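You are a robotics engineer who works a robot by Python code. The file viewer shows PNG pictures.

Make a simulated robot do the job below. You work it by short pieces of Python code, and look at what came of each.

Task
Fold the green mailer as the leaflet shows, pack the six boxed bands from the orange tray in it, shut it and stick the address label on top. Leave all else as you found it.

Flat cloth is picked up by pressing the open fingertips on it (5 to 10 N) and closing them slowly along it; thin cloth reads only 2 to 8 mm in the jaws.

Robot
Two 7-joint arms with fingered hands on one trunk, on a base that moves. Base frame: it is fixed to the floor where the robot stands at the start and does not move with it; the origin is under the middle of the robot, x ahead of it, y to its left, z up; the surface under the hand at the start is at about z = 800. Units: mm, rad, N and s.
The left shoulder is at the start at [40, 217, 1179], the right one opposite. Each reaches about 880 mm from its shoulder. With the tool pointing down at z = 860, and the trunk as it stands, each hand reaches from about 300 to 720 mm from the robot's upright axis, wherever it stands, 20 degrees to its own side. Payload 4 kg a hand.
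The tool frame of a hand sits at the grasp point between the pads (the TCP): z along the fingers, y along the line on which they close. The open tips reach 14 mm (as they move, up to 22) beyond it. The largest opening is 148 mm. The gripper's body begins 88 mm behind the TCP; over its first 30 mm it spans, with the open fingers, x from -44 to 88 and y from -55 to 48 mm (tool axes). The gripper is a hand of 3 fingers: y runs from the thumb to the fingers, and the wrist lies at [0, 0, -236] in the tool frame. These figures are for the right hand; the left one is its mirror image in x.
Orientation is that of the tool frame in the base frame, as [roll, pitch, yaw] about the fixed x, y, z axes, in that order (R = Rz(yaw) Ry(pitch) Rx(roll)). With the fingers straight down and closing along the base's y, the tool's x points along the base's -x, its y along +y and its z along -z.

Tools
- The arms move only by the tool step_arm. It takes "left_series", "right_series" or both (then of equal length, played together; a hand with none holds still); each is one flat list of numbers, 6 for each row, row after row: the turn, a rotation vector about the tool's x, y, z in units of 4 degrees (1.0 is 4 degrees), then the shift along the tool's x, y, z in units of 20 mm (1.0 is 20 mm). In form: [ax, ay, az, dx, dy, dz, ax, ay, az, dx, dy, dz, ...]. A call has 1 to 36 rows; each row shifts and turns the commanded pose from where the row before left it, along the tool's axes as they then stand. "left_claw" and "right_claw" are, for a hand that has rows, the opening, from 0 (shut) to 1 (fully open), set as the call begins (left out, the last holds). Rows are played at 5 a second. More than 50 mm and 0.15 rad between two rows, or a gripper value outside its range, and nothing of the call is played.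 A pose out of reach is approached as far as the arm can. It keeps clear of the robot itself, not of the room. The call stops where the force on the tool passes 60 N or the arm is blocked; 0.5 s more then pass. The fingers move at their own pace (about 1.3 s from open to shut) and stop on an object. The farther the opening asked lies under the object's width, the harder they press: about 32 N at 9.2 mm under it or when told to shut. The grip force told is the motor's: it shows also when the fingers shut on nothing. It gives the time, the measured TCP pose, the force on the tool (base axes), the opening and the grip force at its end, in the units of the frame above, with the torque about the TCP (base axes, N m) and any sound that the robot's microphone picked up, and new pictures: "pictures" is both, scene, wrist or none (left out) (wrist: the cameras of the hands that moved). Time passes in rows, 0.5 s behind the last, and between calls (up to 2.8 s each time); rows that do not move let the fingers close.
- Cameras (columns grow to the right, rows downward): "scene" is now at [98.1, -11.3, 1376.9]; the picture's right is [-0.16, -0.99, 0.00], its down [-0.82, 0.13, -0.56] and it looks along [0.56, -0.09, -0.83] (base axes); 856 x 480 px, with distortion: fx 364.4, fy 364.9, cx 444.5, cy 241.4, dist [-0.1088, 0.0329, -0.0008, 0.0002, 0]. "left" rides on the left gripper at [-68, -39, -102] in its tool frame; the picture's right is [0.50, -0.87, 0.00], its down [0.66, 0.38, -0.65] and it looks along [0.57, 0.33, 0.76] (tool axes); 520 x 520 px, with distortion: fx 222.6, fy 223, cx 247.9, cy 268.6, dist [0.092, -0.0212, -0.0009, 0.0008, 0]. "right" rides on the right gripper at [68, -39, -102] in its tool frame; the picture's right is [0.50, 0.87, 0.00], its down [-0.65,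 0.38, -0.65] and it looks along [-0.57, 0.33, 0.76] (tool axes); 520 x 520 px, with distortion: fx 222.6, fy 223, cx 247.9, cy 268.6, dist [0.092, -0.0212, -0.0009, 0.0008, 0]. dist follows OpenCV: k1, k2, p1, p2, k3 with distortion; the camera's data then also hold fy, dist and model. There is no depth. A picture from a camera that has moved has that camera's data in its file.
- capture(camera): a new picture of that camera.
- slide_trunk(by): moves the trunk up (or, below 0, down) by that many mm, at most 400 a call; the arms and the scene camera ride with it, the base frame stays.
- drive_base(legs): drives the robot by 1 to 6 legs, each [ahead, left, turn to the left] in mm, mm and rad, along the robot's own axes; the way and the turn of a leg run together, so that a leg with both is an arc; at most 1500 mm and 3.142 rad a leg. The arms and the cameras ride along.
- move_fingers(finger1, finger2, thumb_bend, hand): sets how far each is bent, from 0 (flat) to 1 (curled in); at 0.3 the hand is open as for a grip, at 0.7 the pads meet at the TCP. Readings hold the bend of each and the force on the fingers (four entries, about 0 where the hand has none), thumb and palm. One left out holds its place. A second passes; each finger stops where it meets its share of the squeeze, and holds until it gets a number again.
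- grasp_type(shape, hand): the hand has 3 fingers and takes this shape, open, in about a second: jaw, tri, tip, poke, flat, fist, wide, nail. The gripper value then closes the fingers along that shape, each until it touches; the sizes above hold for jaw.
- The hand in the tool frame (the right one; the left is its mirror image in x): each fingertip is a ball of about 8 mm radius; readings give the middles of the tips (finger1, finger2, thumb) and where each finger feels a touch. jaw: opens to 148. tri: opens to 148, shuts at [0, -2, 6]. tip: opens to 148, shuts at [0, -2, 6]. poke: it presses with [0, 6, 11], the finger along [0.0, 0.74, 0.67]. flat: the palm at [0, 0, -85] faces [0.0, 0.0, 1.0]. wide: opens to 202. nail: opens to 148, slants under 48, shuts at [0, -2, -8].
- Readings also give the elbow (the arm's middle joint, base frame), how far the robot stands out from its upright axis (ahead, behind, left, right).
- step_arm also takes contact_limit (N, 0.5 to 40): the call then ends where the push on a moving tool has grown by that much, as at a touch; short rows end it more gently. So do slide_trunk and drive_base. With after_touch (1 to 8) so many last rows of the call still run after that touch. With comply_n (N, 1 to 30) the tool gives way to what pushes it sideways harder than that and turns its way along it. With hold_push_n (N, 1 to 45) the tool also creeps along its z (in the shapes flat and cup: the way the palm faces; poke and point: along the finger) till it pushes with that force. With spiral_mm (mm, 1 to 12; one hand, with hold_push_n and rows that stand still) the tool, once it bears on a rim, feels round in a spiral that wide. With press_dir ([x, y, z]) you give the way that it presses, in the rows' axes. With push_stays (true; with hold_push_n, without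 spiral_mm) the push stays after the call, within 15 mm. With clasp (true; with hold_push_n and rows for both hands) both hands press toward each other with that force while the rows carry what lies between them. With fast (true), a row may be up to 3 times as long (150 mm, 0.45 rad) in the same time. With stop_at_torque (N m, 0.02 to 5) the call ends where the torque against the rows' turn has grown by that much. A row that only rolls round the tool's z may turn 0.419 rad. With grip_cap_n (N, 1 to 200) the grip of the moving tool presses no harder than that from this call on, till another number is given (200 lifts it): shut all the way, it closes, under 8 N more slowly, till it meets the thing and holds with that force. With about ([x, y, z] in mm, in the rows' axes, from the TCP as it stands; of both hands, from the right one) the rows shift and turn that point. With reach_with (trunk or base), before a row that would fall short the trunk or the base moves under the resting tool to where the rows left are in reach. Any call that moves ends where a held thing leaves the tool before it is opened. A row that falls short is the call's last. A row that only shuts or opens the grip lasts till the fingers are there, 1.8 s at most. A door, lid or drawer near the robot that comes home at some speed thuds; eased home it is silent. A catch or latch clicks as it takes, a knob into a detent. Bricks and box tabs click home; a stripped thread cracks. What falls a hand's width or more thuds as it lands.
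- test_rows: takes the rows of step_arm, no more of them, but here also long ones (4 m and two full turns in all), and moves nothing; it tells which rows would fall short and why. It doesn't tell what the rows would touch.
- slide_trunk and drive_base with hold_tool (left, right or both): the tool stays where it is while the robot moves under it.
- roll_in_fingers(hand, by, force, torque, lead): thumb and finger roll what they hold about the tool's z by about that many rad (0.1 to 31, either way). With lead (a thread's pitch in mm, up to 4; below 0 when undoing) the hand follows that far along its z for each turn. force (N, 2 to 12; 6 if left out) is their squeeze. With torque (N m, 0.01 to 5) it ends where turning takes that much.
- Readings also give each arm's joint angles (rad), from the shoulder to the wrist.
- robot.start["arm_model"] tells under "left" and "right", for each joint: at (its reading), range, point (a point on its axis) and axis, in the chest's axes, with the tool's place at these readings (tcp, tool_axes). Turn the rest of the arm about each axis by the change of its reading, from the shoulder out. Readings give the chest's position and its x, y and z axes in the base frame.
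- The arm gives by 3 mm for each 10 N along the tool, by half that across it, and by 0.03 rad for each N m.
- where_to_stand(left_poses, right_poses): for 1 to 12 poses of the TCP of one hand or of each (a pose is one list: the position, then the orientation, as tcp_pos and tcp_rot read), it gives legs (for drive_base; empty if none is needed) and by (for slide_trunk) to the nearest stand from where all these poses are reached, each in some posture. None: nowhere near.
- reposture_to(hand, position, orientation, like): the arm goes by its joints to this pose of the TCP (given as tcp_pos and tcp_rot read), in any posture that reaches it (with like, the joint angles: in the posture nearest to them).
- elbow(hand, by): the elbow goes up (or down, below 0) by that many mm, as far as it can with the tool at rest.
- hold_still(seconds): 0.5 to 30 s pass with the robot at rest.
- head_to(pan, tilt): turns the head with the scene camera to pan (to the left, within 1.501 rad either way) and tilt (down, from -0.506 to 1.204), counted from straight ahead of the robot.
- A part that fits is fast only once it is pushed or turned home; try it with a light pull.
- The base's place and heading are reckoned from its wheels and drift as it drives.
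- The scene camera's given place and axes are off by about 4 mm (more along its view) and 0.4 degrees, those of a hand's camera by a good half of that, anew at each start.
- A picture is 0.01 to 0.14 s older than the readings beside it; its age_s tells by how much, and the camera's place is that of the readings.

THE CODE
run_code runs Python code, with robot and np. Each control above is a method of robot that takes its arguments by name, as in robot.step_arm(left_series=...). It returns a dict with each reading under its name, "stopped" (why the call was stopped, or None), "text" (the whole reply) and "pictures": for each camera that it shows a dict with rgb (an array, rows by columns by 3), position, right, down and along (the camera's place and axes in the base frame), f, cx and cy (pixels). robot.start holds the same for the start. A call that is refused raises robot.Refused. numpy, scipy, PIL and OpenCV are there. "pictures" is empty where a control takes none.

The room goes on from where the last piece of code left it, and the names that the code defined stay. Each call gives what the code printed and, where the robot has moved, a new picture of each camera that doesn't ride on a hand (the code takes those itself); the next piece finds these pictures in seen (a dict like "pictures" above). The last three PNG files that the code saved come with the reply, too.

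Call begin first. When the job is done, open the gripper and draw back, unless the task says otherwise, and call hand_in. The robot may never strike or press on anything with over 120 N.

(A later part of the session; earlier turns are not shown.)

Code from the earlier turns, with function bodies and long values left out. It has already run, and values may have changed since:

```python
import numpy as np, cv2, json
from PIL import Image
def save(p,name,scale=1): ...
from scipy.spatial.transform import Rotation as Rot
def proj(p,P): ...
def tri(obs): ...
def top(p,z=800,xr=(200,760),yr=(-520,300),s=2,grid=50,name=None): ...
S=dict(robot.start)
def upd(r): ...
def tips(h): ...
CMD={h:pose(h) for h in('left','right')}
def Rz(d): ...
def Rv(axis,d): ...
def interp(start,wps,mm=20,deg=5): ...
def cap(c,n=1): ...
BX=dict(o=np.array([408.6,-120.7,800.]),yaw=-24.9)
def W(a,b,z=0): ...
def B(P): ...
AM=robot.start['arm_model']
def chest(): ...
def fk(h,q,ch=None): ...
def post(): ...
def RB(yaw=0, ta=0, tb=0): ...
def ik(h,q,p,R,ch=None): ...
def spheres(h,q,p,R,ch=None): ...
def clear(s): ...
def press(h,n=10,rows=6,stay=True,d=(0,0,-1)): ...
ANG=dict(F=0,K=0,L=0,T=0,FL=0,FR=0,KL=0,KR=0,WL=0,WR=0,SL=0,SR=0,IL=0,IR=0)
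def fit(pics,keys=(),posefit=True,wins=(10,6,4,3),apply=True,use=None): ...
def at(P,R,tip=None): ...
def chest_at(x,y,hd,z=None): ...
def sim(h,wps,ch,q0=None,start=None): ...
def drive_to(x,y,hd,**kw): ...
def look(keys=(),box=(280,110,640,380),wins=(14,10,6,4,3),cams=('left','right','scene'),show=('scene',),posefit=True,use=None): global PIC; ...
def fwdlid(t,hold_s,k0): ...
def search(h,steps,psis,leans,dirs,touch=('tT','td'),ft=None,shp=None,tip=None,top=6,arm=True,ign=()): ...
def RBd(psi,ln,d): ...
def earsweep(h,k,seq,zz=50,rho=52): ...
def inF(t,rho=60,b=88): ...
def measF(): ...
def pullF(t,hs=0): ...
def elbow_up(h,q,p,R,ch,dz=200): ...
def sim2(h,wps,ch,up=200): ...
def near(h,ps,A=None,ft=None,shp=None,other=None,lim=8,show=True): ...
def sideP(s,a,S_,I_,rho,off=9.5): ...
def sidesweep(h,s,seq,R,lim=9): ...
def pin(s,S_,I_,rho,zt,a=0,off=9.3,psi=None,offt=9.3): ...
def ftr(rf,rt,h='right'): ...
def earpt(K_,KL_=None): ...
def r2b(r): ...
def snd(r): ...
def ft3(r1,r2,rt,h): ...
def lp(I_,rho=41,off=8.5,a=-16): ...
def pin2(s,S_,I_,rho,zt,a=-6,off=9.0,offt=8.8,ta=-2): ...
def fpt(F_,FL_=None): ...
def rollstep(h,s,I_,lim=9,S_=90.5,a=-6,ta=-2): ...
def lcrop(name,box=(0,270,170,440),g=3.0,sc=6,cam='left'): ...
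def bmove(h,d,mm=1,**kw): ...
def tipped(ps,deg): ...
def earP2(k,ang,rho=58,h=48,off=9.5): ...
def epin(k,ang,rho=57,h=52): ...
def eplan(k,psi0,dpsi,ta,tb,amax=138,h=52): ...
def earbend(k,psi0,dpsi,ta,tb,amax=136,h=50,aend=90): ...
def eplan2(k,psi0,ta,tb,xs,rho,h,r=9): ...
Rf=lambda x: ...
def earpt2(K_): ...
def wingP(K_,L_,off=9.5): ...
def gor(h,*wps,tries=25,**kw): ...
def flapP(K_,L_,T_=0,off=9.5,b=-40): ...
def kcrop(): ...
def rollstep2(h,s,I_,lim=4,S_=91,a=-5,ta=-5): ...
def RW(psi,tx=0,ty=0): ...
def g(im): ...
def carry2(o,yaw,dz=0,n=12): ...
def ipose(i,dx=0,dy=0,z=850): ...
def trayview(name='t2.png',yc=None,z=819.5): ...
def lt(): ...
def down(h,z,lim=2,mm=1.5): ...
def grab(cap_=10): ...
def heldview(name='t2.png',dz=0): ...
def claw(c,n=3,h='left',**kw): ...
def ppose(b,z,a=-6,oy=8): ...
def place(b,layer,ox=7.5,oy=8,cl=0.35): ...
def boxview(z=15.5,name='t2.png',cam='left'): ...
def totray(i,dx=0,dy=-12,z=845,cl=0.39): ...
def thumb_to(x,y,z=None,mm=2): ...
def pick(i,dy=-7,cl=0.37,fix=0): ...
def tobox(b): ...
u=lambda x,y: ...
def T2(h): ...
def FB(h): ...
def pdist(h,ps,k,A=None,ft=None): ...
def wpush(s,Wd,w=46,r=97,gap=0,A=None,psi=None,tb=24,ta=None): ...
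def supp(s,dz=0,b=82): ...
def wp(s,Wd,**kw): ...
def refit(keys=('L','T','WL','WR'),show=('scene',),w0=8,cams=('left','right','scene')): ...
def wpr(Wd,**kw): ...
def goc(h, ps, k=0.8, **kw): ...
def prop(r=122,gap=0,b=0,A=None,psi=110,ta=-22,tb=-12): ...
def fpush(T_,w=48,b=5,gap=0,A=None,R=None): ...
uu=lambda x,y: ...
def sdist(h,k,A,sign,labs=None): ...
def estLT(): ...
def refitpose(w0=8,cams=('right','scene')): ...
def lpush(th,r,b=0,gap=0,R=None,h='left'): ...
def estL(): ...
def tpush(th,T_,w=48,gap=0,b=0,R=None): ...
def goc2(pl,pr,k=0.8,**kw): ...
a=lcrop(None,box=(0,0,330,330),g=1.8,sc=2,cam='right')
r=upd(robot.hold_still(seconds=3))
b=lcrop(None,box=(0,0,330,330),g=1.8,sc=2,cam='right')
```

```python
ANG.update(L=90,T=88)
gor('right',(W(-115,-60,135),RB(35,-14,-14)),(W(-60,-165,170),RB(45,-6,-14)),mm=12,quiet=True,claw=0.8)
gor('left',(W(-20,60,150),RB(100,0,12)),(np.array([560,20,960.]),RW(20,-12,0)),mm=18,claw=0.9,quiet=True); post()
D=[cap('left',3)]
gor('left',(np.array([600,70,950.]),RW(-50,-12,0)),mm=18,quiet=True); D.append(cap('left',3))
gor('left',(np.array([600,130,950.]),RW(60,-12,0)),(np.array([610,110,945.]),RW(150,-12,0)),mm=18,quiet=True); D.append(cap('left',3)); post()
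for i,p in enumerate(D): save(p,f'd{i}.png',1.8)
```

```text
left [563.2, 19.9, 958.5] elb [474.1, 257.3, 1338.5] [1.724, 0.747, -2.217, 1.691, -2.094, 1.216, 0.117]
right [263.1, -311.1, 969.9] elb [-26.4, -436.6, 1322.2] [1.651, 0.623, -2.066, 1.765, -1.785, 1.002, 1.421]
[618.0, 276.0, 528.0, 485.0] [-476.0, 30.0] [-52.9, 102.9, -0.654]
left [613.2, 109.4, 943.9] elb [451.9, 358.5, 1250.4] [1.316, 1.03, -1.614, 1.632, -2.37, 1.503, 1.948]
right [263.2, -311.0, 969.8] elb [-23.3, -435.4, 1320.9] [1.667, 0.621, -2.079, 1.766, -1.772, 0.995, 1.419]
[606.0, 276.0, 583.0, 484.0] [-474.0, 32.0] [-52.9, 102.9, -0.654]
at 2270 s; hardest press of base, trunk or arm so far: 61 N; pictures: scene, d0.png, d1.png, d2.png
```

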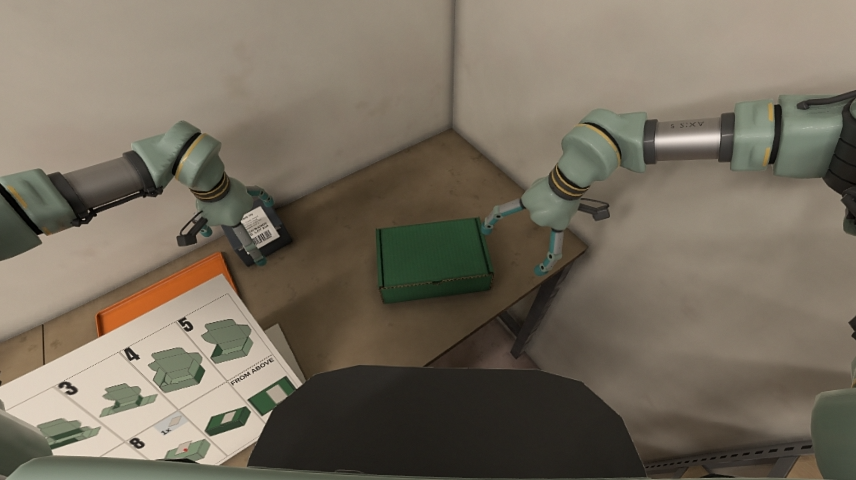

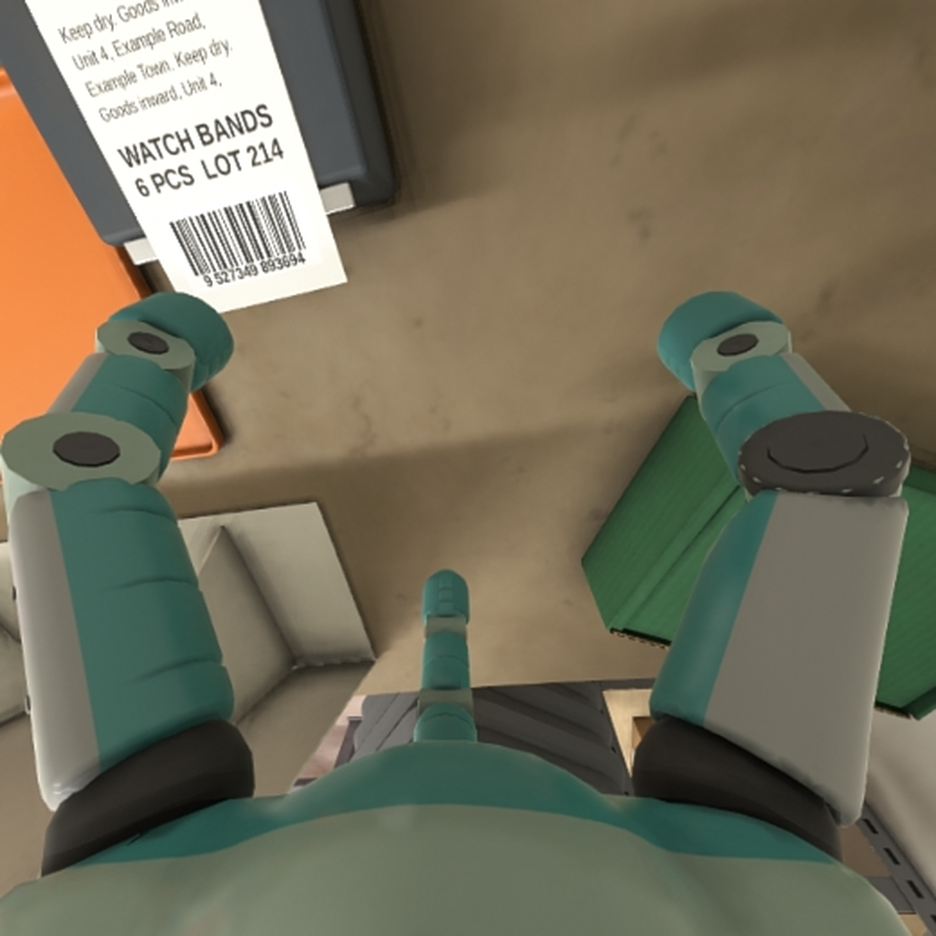

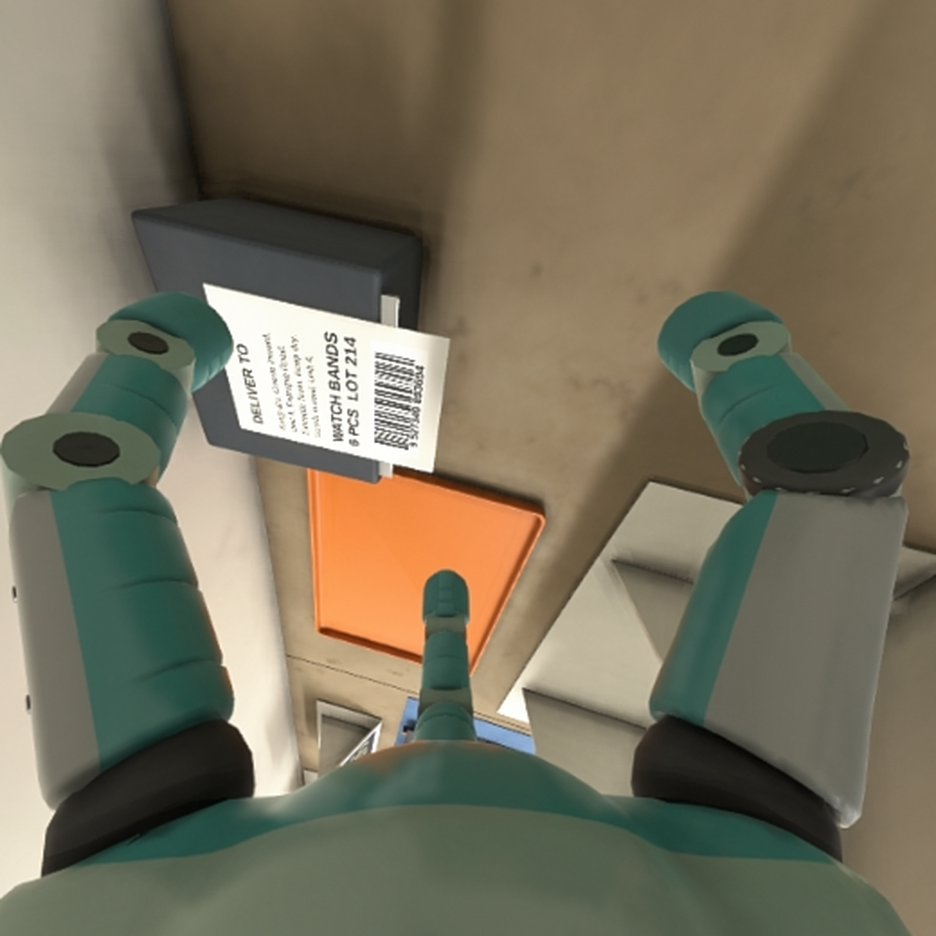

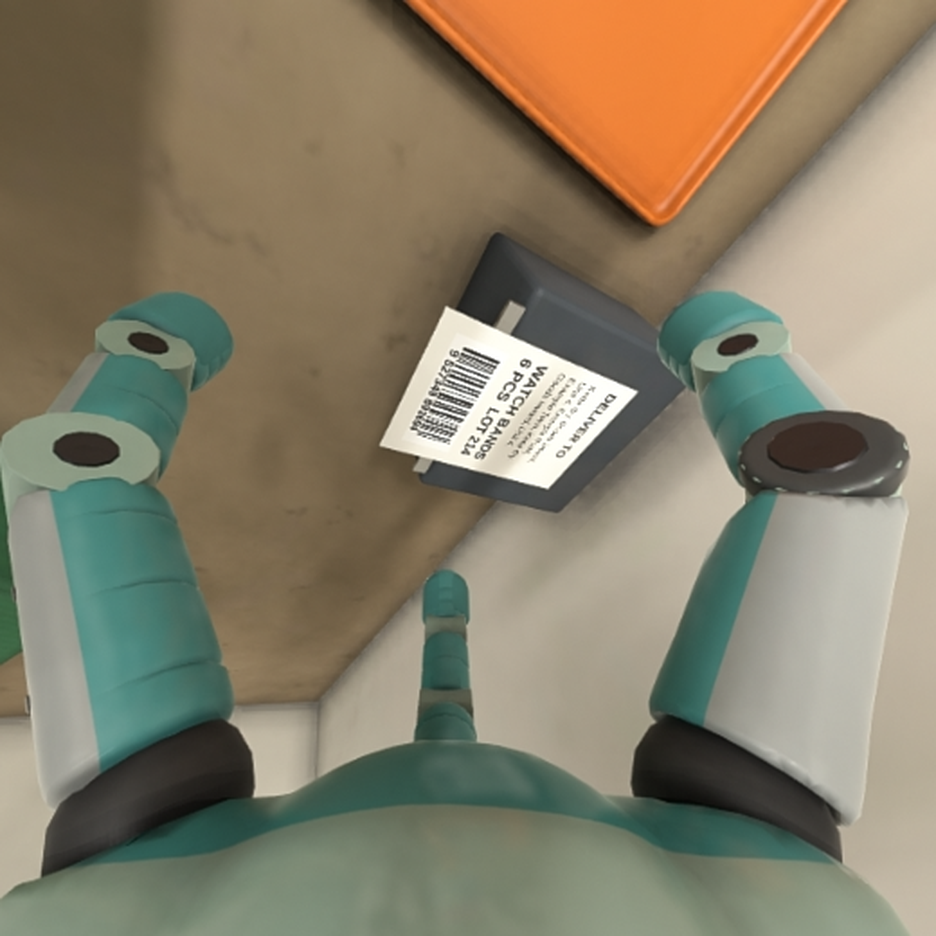

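```python
u=lambda x,y:(np.array([x,y])+.5)/1.8-.5
LC={}
for n,obs in dict(FR=[(0,347,281),(1,448,337),(2,379,446)],FL=[(1,433,472),(2,446,306)],BR=[(1,203,283),(2,549,489)],BL=[(1,243,429),(2,637,391)],barR=[(0,356,206),(1,399,297),(2,413,470)],barL=[(0,136,265),(1,392,477),(2,510,301)]).items():
    LC[n]=tri([(D[i],u(x,y)) for i,x,y in obs]); print(n,LC[n][0].round(1),LC[n][1])
r=upd(robot.head_to(pan=0.85,tilt=1.0)); p=cap('scene',3); save(p,'s.png',1.6)
```

```text
FR [616.6  58.  879.2] [array([-0.4, -1.1]), array([0.5, 0.3]), array([-0.5,  0. ])]
FL [612.6 132.9 878.4] [array([-0.5,  0. ]), array([-0.6, -0.2])]
BR [728.7  64.7 879. ] [array([-1.2,  0.2]), array([-0.7, -0.4])]
BL [723.1 139.3 879.3] [array([-0.5,  0.2]), array([-0.5, -0.2])]
barR [640.7  47.6 877.5] [array([-1.4, -1.1]), array([-0.4, -0.6]), array([-1.2, -0.1])]
barL [635.2 145.6 877.5] [array([-0.7, -1. ]), array([-0.1,  0.3]), array([-1.1, -0.2])]
at 2271 s; hardest press of base, trunk or arm so far: 61 N; pictures: scene, s.png
```

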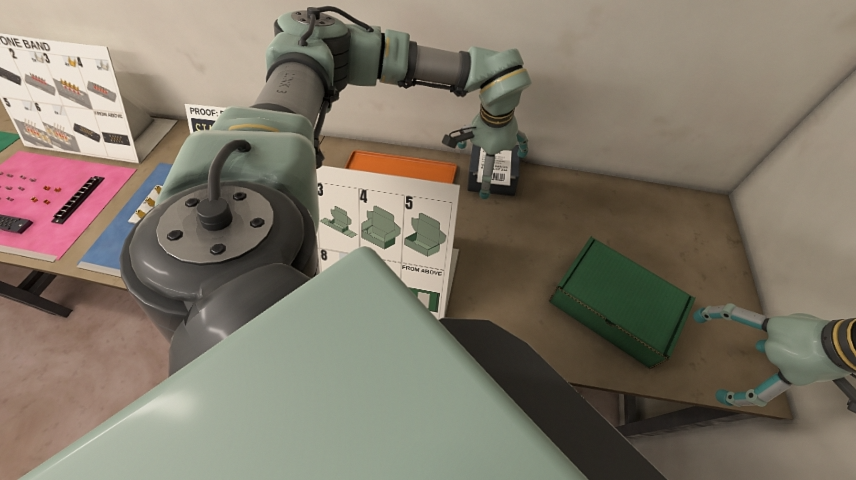

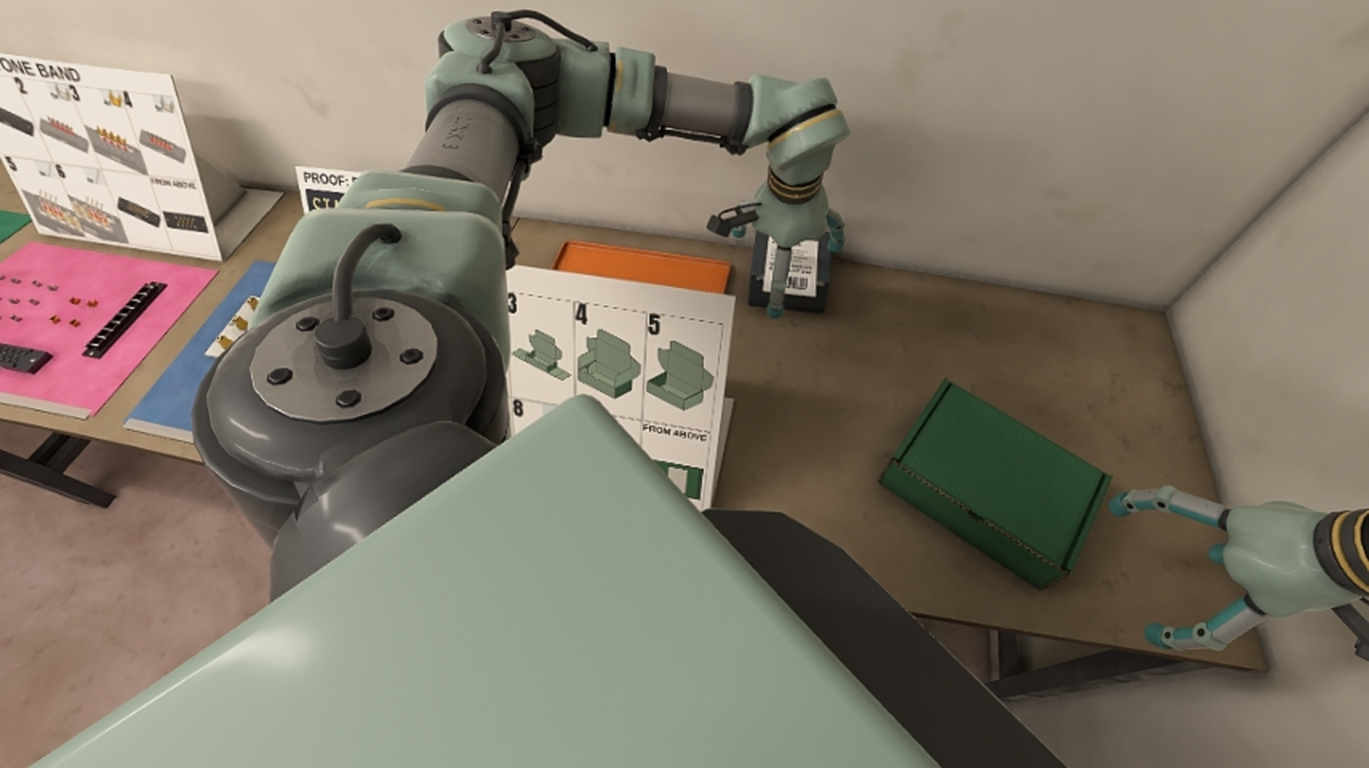

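```python
r=upd(robot.head_to(pan=0.03,tilt=0.95)); p=cap('scene',5)
def leafview(p,y0=148,y1=400,s=4):
    ts=np.arange(0.55,0,-1/(299*s)); ys=np.arange(y1,y0,-1/s); Y,Tt=np.meshgrid(ys,ts)
    Q=np.c_[275+133*Tt.ravel(),Y.ravel(),803+268*Tt.ravel()]; uv=proj(p,Q).astype(np.float32)
    return cv2.remap(p['rgb'],uv[:,0].reshape(Y.shape),uv[:,1].reshape(Y.shape),cv2.INTER_CUBIC)
Image.fromarray(leafview(p)).save('a.png'); Image.fromarray(leafview(robot.start['pictures']['scene'])).save('b.png')
import os; print(sorted(os.listdir('.'))[:200])
```

```text
['.link', '.mark', '.new', '.shown', 'a.png', 'b.png', 'c.png', 'd0.png', 'd1.png', 'd2.png', 'h.png', 'l.png', 'l1.png', 'l2.png', 'left_o.png', 'now.json', 'pics', 'printed.txt', 'r.png', 'r2.png', 'right_o.png', 's.png', 's1.png', 's2.png', 's3.png', 'scene_o.png', 't.png', 't2.png', 't3.png', 't4.png', 'v0.png', 'v1.png', 'v2.png', 'v3.png', 'v4.png']
at 2273 s; hardest press of base, trunk or arm so far: 61 N; pictures: scene, a.png, b.png
```

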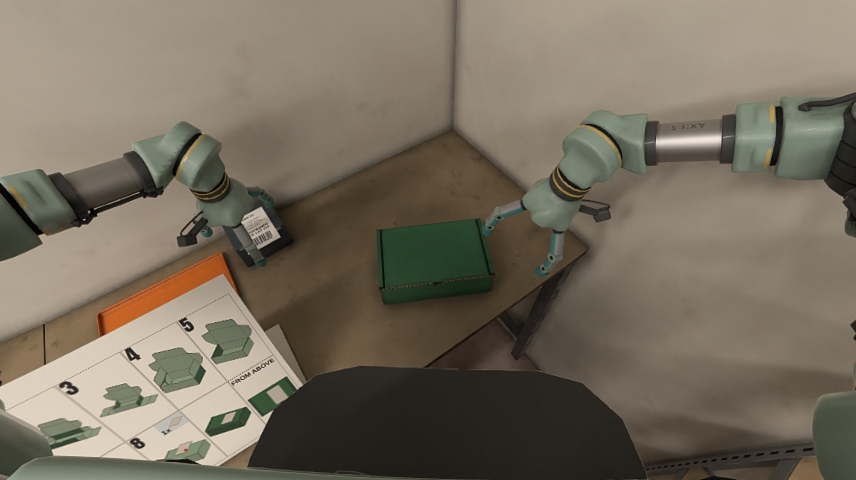

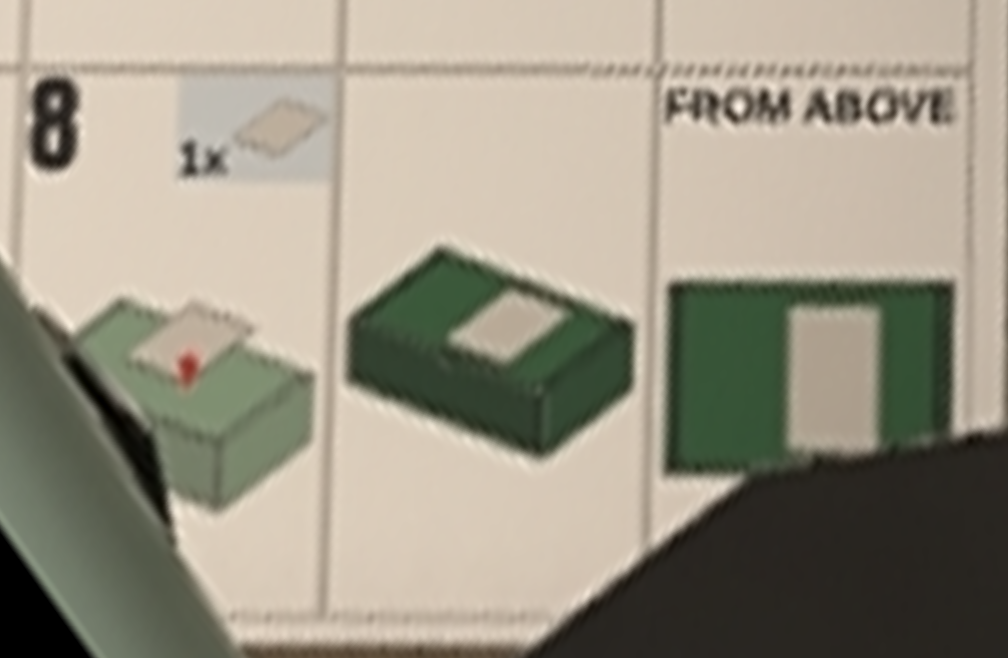

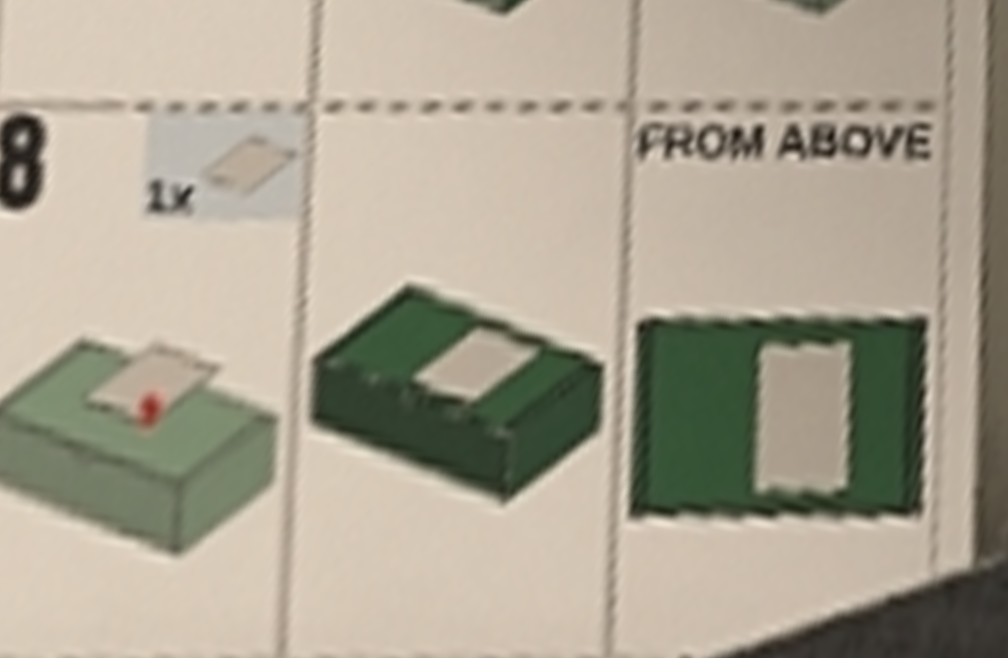

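```python
R0H=np.array([[0,0,1.],[-1,0,0],[0,-1,0]])
def RH(yaw,phi,roll=0): return Rz(yaw)@Rv([0,1,0],phi)@Rv([1,0,0],roll)@R0H
LAB=np.array([614.6,95.5,879.]); LYAW=3.3
PIN=np.array([0,-3,6.])
def pickP(back=0,phi=8,dy=8,dz=0): return at(LAB+Rz(LYAW)@[10-back,0,dz],RH(LYAW+dy,phi),PIN)
def placeP(o,yaw,phi=15,dz=0,dy=8,lp=None):
    lp=phi-8 if lp is None else lp
    far=np.r_[o,873.5+dz]+Rz(yaw)@[57,-19,0]; g=far+Rz(yaw)@[-101.5*np.cos(np.radians(lp)),0,101.5*np.sin(np.radians(lp))]
    return at(g,RH(yaw+dy,phi),PIN)
rng=np.random.default_rng(0); rg=np.array(AM['right']['range'])
def solve(h,ps,ch,n=60):
    out=[]; rg=np.array(AM[h]['range'])
    for i in range(n):
        q,e=ik(h,rg[:,0]+(rg[:,1]-rg[:,0])*(0.15+0.7*rng.random(7)),*ps,ch); q,e=ik(h,q,*ps,ch)
        if e<3e-3 and (q>rg[:,0]+.1).all() and (q<rg[:,1]-.1).all():
            c=clear(spheres(h,q,*ps,ch)); out.append((q,fk(h,q,ch)[2][3],c))
    return out
print(rg.T.round(2),S['right_joint angles'])
for dz in(-130,-200):
    ch=chest(); ch=(ch[0]+[0,0,dz],ch[1]); print('trunk',dz)
    for q,el,c in sorted(solve('right',pickP(),ch,40),key=lambda x:x[1][2])[:14]: print(q.round(2),el.round(),{k:round(v) for k,v in c.items() if v<50})
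```

```text
[[-1.15 -0.4  -2.57  0.03 -2.86 -2.86 -3.  ]
 [ 2.97  2.57  2.57  2.51  2.86  2.86  3.  ]] [1.667, 0.621, -2.079, 1.766, -1.772, 0.995, 1.419]
trunk -130
trunk -200
at 2273 s; hardest press of base, trunk or arm so far: 61 N; pictures: none, as the robot has not moved
```

```python
ps=pickP(); print(ps[0].round(),ps[1].round(2)); pts=fk('right',S['right_joint angles'])[2]; print(pts.round(),np.linalg.norm(ps[0]-236*ps[1][:,2]-pts[1]+[0,0,130]))
def rpy(R): return [float(x) for x in Rot.from_matrix(R).as_euler('xyz')]
def P6(ps): return [float(x) for x in ps[0]]+rpy(ps[1])
print(robot.where_to_stand(right_poses=[P6(pickP()),P6(pickP(60))])['text'][:600])
ch=chest(); ch=(ch[0]+[0,0,-200],ch[1])
for q0 in([1.2,.2,-1,1,-1,-.5,0],[1.2,.2,-1,1,1,.5,0],[1,.3,0,1,0,.5,0]):
    q=np.array(q0)
    for i in range(4): q,e=ik('right',q,*ps,ch)
    print(q.round(2),e,fk('right',q,ch)[2][3].round())
```

```text
[618.  95. 877.] [[ 0.2  -0.14  0.97]
 [-0.98 -0.03  0.19]
 [ 0.   -0.99 -0.14]]
[[-112.  -38. 1307.]
 [-155.  -94. 1307.]
 [-123. -198. 1316.]
 [ -24. -436. 1323.]
 [  61. -426. 1283.]
 [ 212. -349. 1200.]
 [ 223. -340. 1147.]] 622.7433812873078
legs: [[0.0, 75.0, 0.0]]
by: -400.0
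[ 1.09 -0.32 -1.62  1.15 -0.17 -0.71 -1.41] 0.09232744204010555 [ 169. -163.  950.]
[ 0.85 -0.26 -1.24  0.9   1.23  0.12  2.53] 0.3613990416080137 [ 131. -159.  888.]
[ 0.94 -0.41 -1.39  0.72 -1.53 -0.22 -0.59] 0.23964245720617777 [ 160. -118.  921.]
at 2273 s; hardest press of base, trunk or arm so far: 61 N; pictures: scene
```

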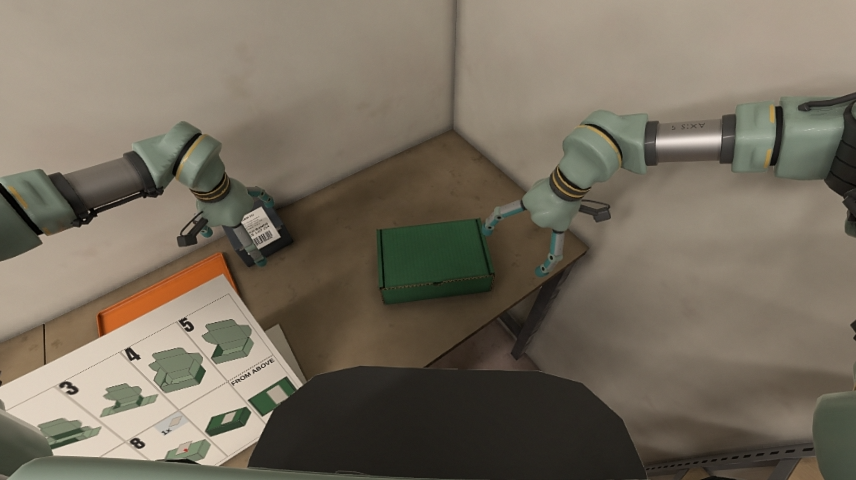

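```python
def best(h,ps,ch,n=14):
    o=solve(h,ps,ch,n); rg=np.array(AM[h]['range'])
    sc=lambda x:min(min((x[0]-rg[:,0]).min(),(rg[:,1]-x[0]).min())*200,min(x[2].values())+20)
    return sorted(o,key=lambda x:-sc(x)),sc
import time; t0=time.time()
for x,y,hd,dz in[(-45,150,0,-100),(-45,150,0,-200),(-45,220,0,-150),(-45,200,-12,-150),(-45,220,-20,-200)]:
    ch=chest_at(x,y,hd,1307+dz)
    print('stance',x,y,hd,dz)
    for nm,ps in(('pick',pickP()),('pl560',placeP((560,-150),0)),('pl500',placeP((500,-170),5))):
        o,sc=best('right',ps,ch)
        for q,el,c in o[:2]: print('  ',nm,round(sc((q,el,c))),q.round(2),el.round(),{k:round(v) for k,v in c.items() if v<50})
print(time.time()-t0)
```

```text
stance -45 150 0 -100
   pick 60 [ 0.66  0.36 -1.14  1.53 -0.41 -0.93 -1.43] [ 219. -171.  938.] {'leaf': 46, 'table': 40}
   pick 60 [ 0.68  0.37 -1.17  1.53 -0.41 -0.95 -1.39] [ 224. -174.  943.] {'leaf': 46, 'table': 40}
   pl560 82 [ 0.65  1.12 -1.33  1.96 -0.41 -0.86 -1.06] [ 111. -385. 1066.] {}
   pl560 82 [ 0.4   1.07 -0.99  1.96 -0.35 -0.76 -1.29] [  86. -377. 1034.] {}
   pl500 82 [ 0.39  1.27 -1.16  2.04 -0.69 -0.72 -0.92] [  55. -409. 1090.] {}
   pl500 82 [ 0.05  1.18 -0.69  2.04 -0.59 -0.57 -1.21] [  23. -399. 1054.] {}
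stance -45 150 0 -200
   pick 60 [ 0.96  0.46 -1.35  1.77 -0.03 -1.24 -1.34] [ 275. -206.  917.] {'leaf': 46, 'table': 40}
   pl560 66 [ 0.32  1.1  -0.61  2.18  0.19 -0.86 -1.74] [  74. -385.  943.] {}
   pl560 66 [ 0.44  1.16 -0.78  2.18  0.11 -0.87 -1.6 ] [  83. -394.  966.] {}
   pl500 50 [ 0.88  1.45 -1.47  2.26 -0.34 -0.76 -1.08] [  53. -427. 1063.] {}
   pl500 50 [ 1.46  1.43 -2.12  2.26 -0.4  -0.82 -0.93] [  68. -426. 1084.] {}
stance -45 220 0 -150
   pick 60 [ 0.71  0.56 -1.11  1.72 -0.23 -0.93 -1.5 ] [ 215. -169.  921.] {'leaf': 46, 'table': 40}
   pick 60 [ 0.82  0.59 -1.29  1.72  2.37  1.    1.28] [ 233. -179.  948.] {'leaf': 46, 'table': 40}
   pl560 82 [ 1.06  1.32 -1.72  1.96  2.26  0.73  1.92] [  96. -344. 1095.] {}
   pl560 81 [ 0.48  1.28 -1.01  1.96  2.46  0.6   1.66] [  67. -341. 1052.] {}
   pl500 82 [-0.29  0.83  0.22  2.01 -2.29  0.5  -0.23] [ -47. -273.  919.] {}
   pl500 82 [ 0.52  1.47 -1.22  2.01  1.97  0.57  2.2 ] [  33. -359. 1108.] {}
stance -45 200 -12 -150
   pick 60 [ 0.83  0.29 -1.25  1.52 -0.25 -0.83 -1.55] [ 197. -153.  924.] {'leaf': 45, 'table': 40}
   pick 53 [ 0.71  0.24 -1.05  1.52 -0.22 -0.75 -1.8 ] [ 177. -132.  895.] {'leaf': 45, 'table': 33}
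   pl560 82 [ 0.48  0.86 -0.73  1.87  0.3  -0.55 -2.18] [  26. -308.  944.] {}
   pl560 82 [ 1.05  1.02 -1.57  1.87 -0.29 -0.64 -1.19] [  71. -349. 1049.] {}
   pl500 82 [ 0.81  1.18 -1.35  1.94  2.44  0.42  1.73] [ 1.00e+00 -3.67e+02  1.05e+03] {}
   pl500 82 [ 0.95  1.19 -1.52  1.94 -0.58 -0.46 -1.05] [  10. -370. 1064.] {}
stance -45 220 -20 -200
   pick 60 [ 1.24  0.21 -1.73  1.5  -0.11 -0.93 -1.12] [ 222. -161.  986.] {'leaf': 46, 'table': 40}
   pick 60 [ 1.16  0.22 -1.61  1.5  -0.11 -0.89 -1.26] [ 212. -160.  964.] {'leaf': 46, 'table': 40}
   pl560 82 [ 0.68  0.74 -0.77  1.81  0.67 -0.63 -2.5 ] [  21. -282.  901.] {}
   pl560 82 [ 1.39  0.88 -1.85  1.81 -0.23 -0.56 -1.12] [  61. -330. 1053.] {}
   pl500 82 [ 1.24  1.07 -1.67  1.89 -0.34 -0.33 -1.26] [ -11. -351. 1040.] {}
   pl500 82 [ 0.77  1.02 -1.02  1.89  0.57 -0.34 -2.35] [ -35. -333.  966.] {}
9.532847166061401
at 2273 s; hardest press of base, trunk or arm so far: 61 N; pictures: none, as the robot has not moved
```

```python
gor('left',(np.array([590,170,1040.]),RW(120,-10,0)),mm=20,claw=0.5,quiet=True)
ch=chest_at(-45,200,-12,1157)
o,sc=best('right',placeP((518,-215),5),ch,20)
for q,el,c in o[:4]: print(round(sc((q,el,c))),q.round(2),el.round(),{k:round(v) for k,v in c.items() if v<50})
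RP=lambda: RB(30,-8,-3)
wr=[(W(-128,-40,130),RP()),(W(-128,0,40),RP())]
for ps in interp(CMD['right'],wr,20,10): near('right',ps,show=False) and near('right',ps)
print(sim('right',wr,chest())[0]); near('right',(W(-118,0,40),RP()),lim=15)
```

```text
82 [ 0.52  1.12 -0.87  1.78  0.16 -0.15 -2.08] [ -16. -354. 1012.] {}
82 [ 0.82  1.18 -1.29  1.78 -0.77 -0.23 -1.  ] [ 1.000e+00 -3.670e+02  1.052e+03] {}
82 [ 1.11  1.19 -1.68  1.78 -0.97 -0.36 -0.64] [  19. -372. 1083.] {}
82 [ 0.18  0.72 -0.09  1.78 -2.15  0.68 -0.58] [ -25. -269.  891.] {}
{'rwall': (52, 0), 'ik': (50, 8)}
{'tT-F': -1, '2d-F': 0, '2T-F': 0, 'td-F': 0, 'tm-F': 1, '2m-F': 1, 'tT-T': 4, '2T-T': 5, 'td-T': 5, '2d-T': 6, 'tm-T': 7, '2m-T': 8, 'tm-L': 10, '2m-L': 10, 'tp-F': 13, '2d-L': 13}
at 2275 s; hardest press of base, trunk or arm so far: 61 N; pictures: scene
```

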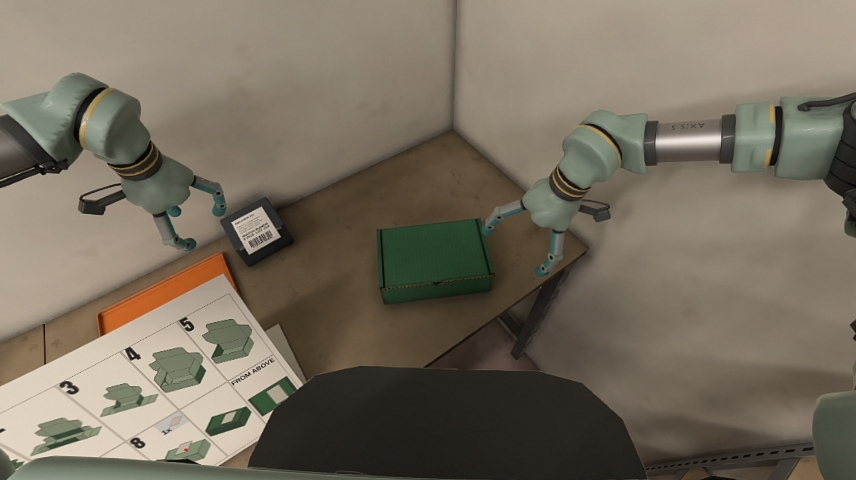

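```python
gor('right',(W(-128,-50,130),RP()),(W(-128,-15,42),RP()),mm=12,quiet=True)
gor('right',W(-118,-15,42),mm=2,quiet=True); print(FB('right'))
def pushbox(dist,dyaw,n=14):
    L=[]
    for i in range(n):
        BX['yaw']+=dyaw/n/2; BX['o']=W(dist/n,0,0); BX['yaw']+=dyaw/n/2; L.append((W(-118,-15,42),RP()))
    return gor('right',*L,mm=6,deg=2,quiet=True)
pushbox(60,16,7); print(FB('right'),BX); refit((),show=(),w0=12,cams=('right','scene'))
pushbox(65,16,7); print(FB('right'),BX); refit((),show=('scene',),w0=12,cams=('right','scene')); post()
```

```text
[-2.  -1.4  0.8]
[-2.  -0.4 -0.2] {'o': array([ 447.76248602, -214.07592622,  800.        ]), 'yaw': np.float64(-11.192213172973243)}
fit [ 446.4 -213.9  -11.1] {} n 444 med 0.01
[-2.7 -0.2 -0.1] {'o': array([ 511.08825674, -217.42834242,  800.        ]), 'yaw': np.float64(4.8528377811372945)}
fit [ 512.2 -218.5    4.9] {} n 463 med 0.47
left [590.7, 169.1, 1041.1] elb [429.7, 424.1, 1303.9] [1.576, 1.232, -1.684, 1.829, -2.283, 1.702, 1.286]
right [394.9, -240.5, 841.6] elb [125.2, -308.2, 1222.1] [1.368, 0.068, -2.082, 1.051, -1.738, 1.014, 1.035]
[646.0, 276.0, 622.0, 294.0] [-479.0, 27.0] [-52.9, 102.9, -0.654]
at 2288 s; hardest press of base, trunk or arm so far: 61 N; pictures: scene, scene_o.png
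```

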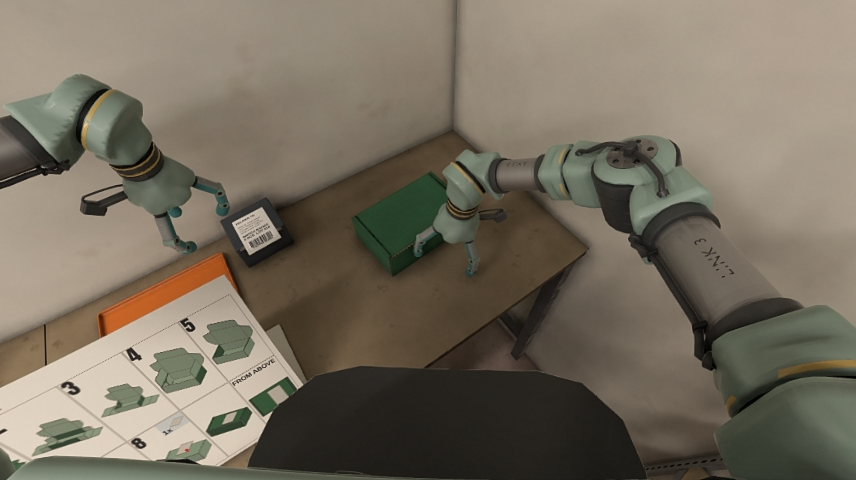

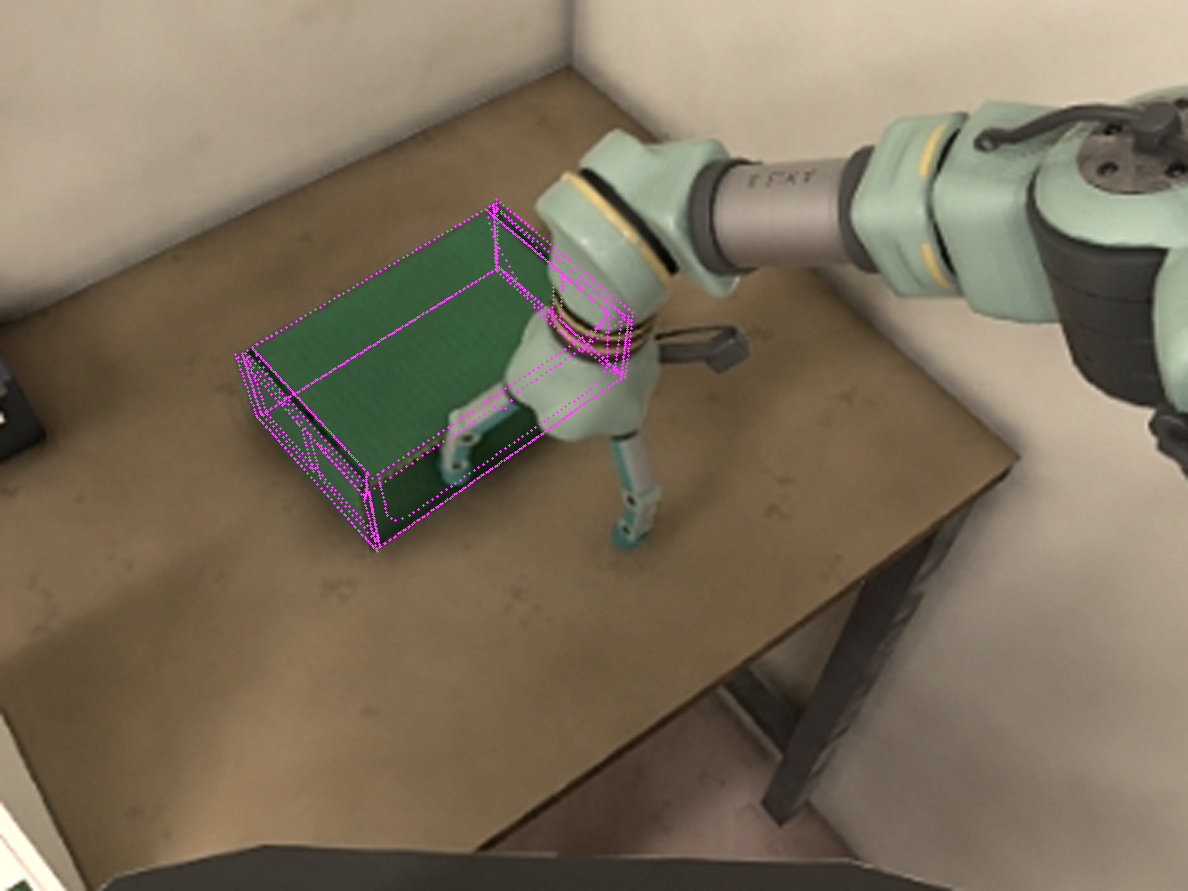

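```python
gor('right',W(-135,-15,42),W(-135,0,150),(np.array([370,-170,1040.]),RW(60,-8,-5)),mm=15,claw=0.25,quiet=True); post()
for x,y,hd in((-45,200,-37.5),(-45,200,-25),(-45,200,-12)):
    ch=chest_at(x,y,hd); print(hd,[ (sim(h,[CMD[h]],ch)[0],sim(h,[CMD[h]],ch)[1].round(2),fk(h,sim(h,[CMD[h]],ch)[1],ch)[2][3].round()) for h in('left','right')])
```

```text
left [590.8, 169.2, 1041.1] elb [432.6, 423.0, 1302.7] [1.583, 1.232, -1.682, 1.829, -2.283, 1.709, 1.281]
right [370.1, -169.5, 1041.2] elb [112.0, -331.6, 1378.9] [1.805, 0.14, -2.014, 1.592, -1.679, 1.173, 0.909]
[569.0, 276.0, 622.0, 306.0] [-479.0, 27.0] [-52.9, 102.9, -0.654]
-37.5 [({'ik': (48, 0)}, array([ 1.56,  0.98, -1.67,  1.72, -2.3 ,  1.73,  1.41]), array([ 473.,  437., 1301.])), ({'ik': (49, 0)}, array([ 1.78,  0.28, -2.05,  1.45, -1.61,  1.21,  0.6 ]), array([  87., -269., 1369.]))]
-25 [({'ik': (50, 0)}, array([ 1.56,  0.65, -1.66,  1.5 , -2.27,  1.71,  1.31]), array([ 444.,  428., 1300.])), ({'ik': (50, 0)}, array([ 1.85,  0.57, -2.13,  1.69, -1.69,  1.16,  0.78]), array([ 106., -304., 1380.]))]
-12 [({'ik': (50, 0)}, array([ 1.55,  0.3 , -1.66,  1.22, -2.23,  1.68,  1.16]), array([ 403.,  407., 1297.])), ({'ik': (50, 0)}, array([ 1.95,  0.89, -2.24,  1.9 , -1.79,  1.15,  0.92]), array([ 123., -331., 1383.]))]
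at 2292 s; hardest press of base, trunk or arm so far: 61 N; pictures: scene
```

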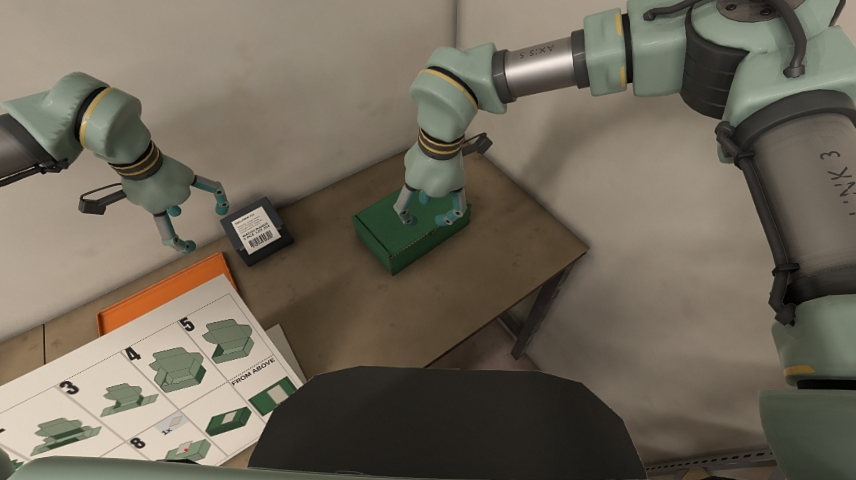

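```python
drive_to(-52.9,102.9,-25,hold_tool='both'); drive_to(-48,200,-12,hold_tool='both')
r=upd(robot.head_to(pan=-0.2,tilt=0.85)); print(S['robot x, y, heading'])
```

```text
left [590.7, 176.6, 1040.0] elb [413.8, 421.7, 1305.2] [1.567, 0.895, -1.66, 1.642, -2.265, 1.705, 1.215]
right [372.3, -164.5, 1042.4] elb [145.4, -362.2, 1389.2] [1.85, 0.405, -2.073, 1.808, -1.766, 1.15, 1.098]
[602.0, 276.0, 555.0, 407.0] [-476.0, 30.0] [-54.3, 101.1, -0.433]
left [590.3, 174.4, 1041.4] elb [399.3, 416.5, 1299.2] [1.555, 0.321, -1.644, 1.25, -2.246, 1.712, 1.171]
right [373.6, -166.8, 1041.4] elb [119.3, -332.6, 1379.3] [1.932, 0.897, -2.189, 1.915, -1.819, 1.199, 0.915]
[687.0, 276.0, 372.0, 567.0] [-476.0, 30.0] [-47.6, 198.9, -0.212]
[-47.6, 198.9, -0.212]
at 2302 s; hardest press of base, trunk or arm so far: 61 N; pictures: scene
```

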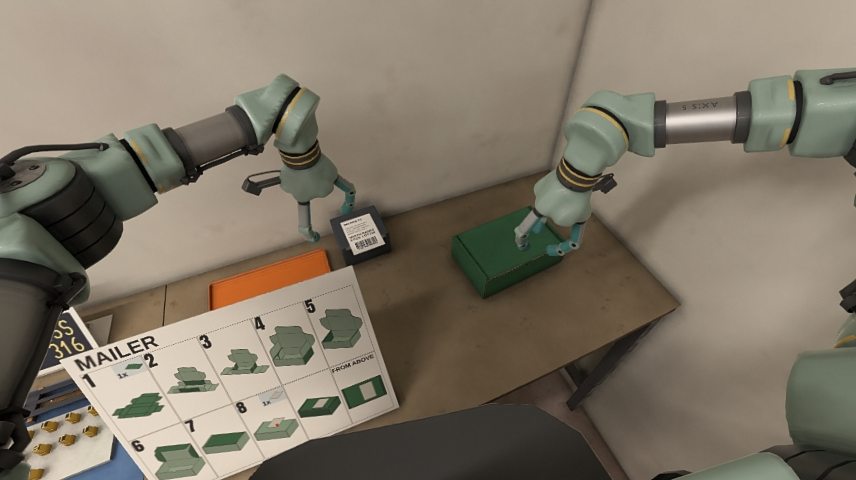

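```python
refit((),show=(),w0=10,cams=('right','scene'))
def labtop(p,name=None,z=879):
    im=top(p,z,xr=(590,750),yr=(30,170),s=5,grid=20)
    for k in('FR','FL','BR','BL'):
        P=LC[k][0]; cv2.drawMarker(im,(int((170-P[1])*5),int((750-P[0])*5)),(255,0,255),cv2.MARKER_TILTED_CROSS,14,1)
    if name: Image.fromarray(im).save(name)
    return im
Image.fromarray(np.hstack([labtop(cap('left',3)),labtop(cap('scene',3))])).save('a.png')
mid=(np.array([560,-70,1070.]),RH(15,12)); q0=np.array(S['right_joint angles'])
o,sc=best('right',mid,chest(),30)
for q,el,c in o[:10]: print(round(sc((q,el,c))),q.round(2),el.round(),np.abs(q-q0).max().round(2))
qm,e=ik('right',[1.0,0.7,-1.4,1.7,-0.6,-0.7,-1.0],*mid); qm,e=ik('right',qm,*mid); print(qm.round(2),e)
for t in np.linspace(0,1,9):
    q=q0+(qm-q0)*t; p,R,pts,_=fk('right',q); print(p.round(),R[:,2].round(2),pts[3].round(),{k:round(v) for k,v in clear(spheres('right',q,p,R)).items() if v<90})
```

```text
fit [ 513.7 -215.4    4.8] {} n 510 med 0.04
140 [ 0.73  0.71 -0.95  1.81  0.28 -0.6  -2.11] [ 102. -279. 1099.] 3.03
140 [ 1.21  0.8  -1.68  1.81 -0.21 -0.68 -1.19] [ 145. -312. 1207.] 2.11
140 [ 0.8   0.74 -1.07  1.81  0.17 -0.6  -1.94] [ 108. -290. 1118.] 2.86
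140 [ 1.    0.8  -1.36  1.81 -0.04 -0.62 -1.56] [ 125. -306. 1161.] 2.48
140 [ 1.19  0.81 -1.65  1.81 -0.2  -0.68 -1.23] [ 142. -312. 1202.] 2.14
140 [ 1.22  0.8  -1.68  1.82 -0.22 -0.69 -1.19] [ 145. -312. 1208.] 2.1
140 [ 1.19  0.81 -1.64  1.82 -0.2  -0.67 -1.23] [ 142. -312. 1201.] 2.15
140 [ 0.81  0.75 -1.08  1.82  0.17 -0.6  -1.93] [ 109. -290. 1119.] 2.85
139 [ 0.99  0.8  -1.36  1.82 -0.04 -0.62 -1.57] [ 124. -306. 1161.] 2.48
134 [ 1.36  0.78 -1.89  1.81 -0.29 -0.75 -0.97] [ 160. -310. 1238.] 1.95
[ 1.17  0.81 -1.62  1.81 -0.19 -0.67 -1.26] 6.857803326260496e-06
[ 368. -165. 1044.] [ 0.14  0.09 -0.99] [ 120. -335. 1377.] {}
[ 384.  -99. 1040.] [ 0.19  0.34 -0.92] [ 130. -334. 1357.] {}
[ 404.  -43. 1049.] [ 0.26  0.54 -0.8 ] [ 138. -332. 1336.] {}
[ 4.290e+02 -1.000e+00  1.067e+03] [ 0.35  0.68 -0.64] [ 143. -329. 1314.] {}
[ 458.   21. 1088.] [ 0.47  0.74 -0.47] [ 147. -327. 1291.] {}
[ 491.   23. 1104.] [ 0.61  0.72 -0.32] [ 149. -323. 1268.] {}
[ 523.    5. 1108.] [ 0.76  0.62 -0.21] [ 148. -320. 1245.] {}
[ 547.  -28. 1097.] [ 0.87  0.46 -0.18] [ 146. -316. 1221.] {}
[ 560.  -70. 1070.] [ 0.94  0.25 -0.21] [ 141. -312. 1198.] {}
at 2302 s; hardest press of base, trunk or arm so far: 61 N; pictures: a.png
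```

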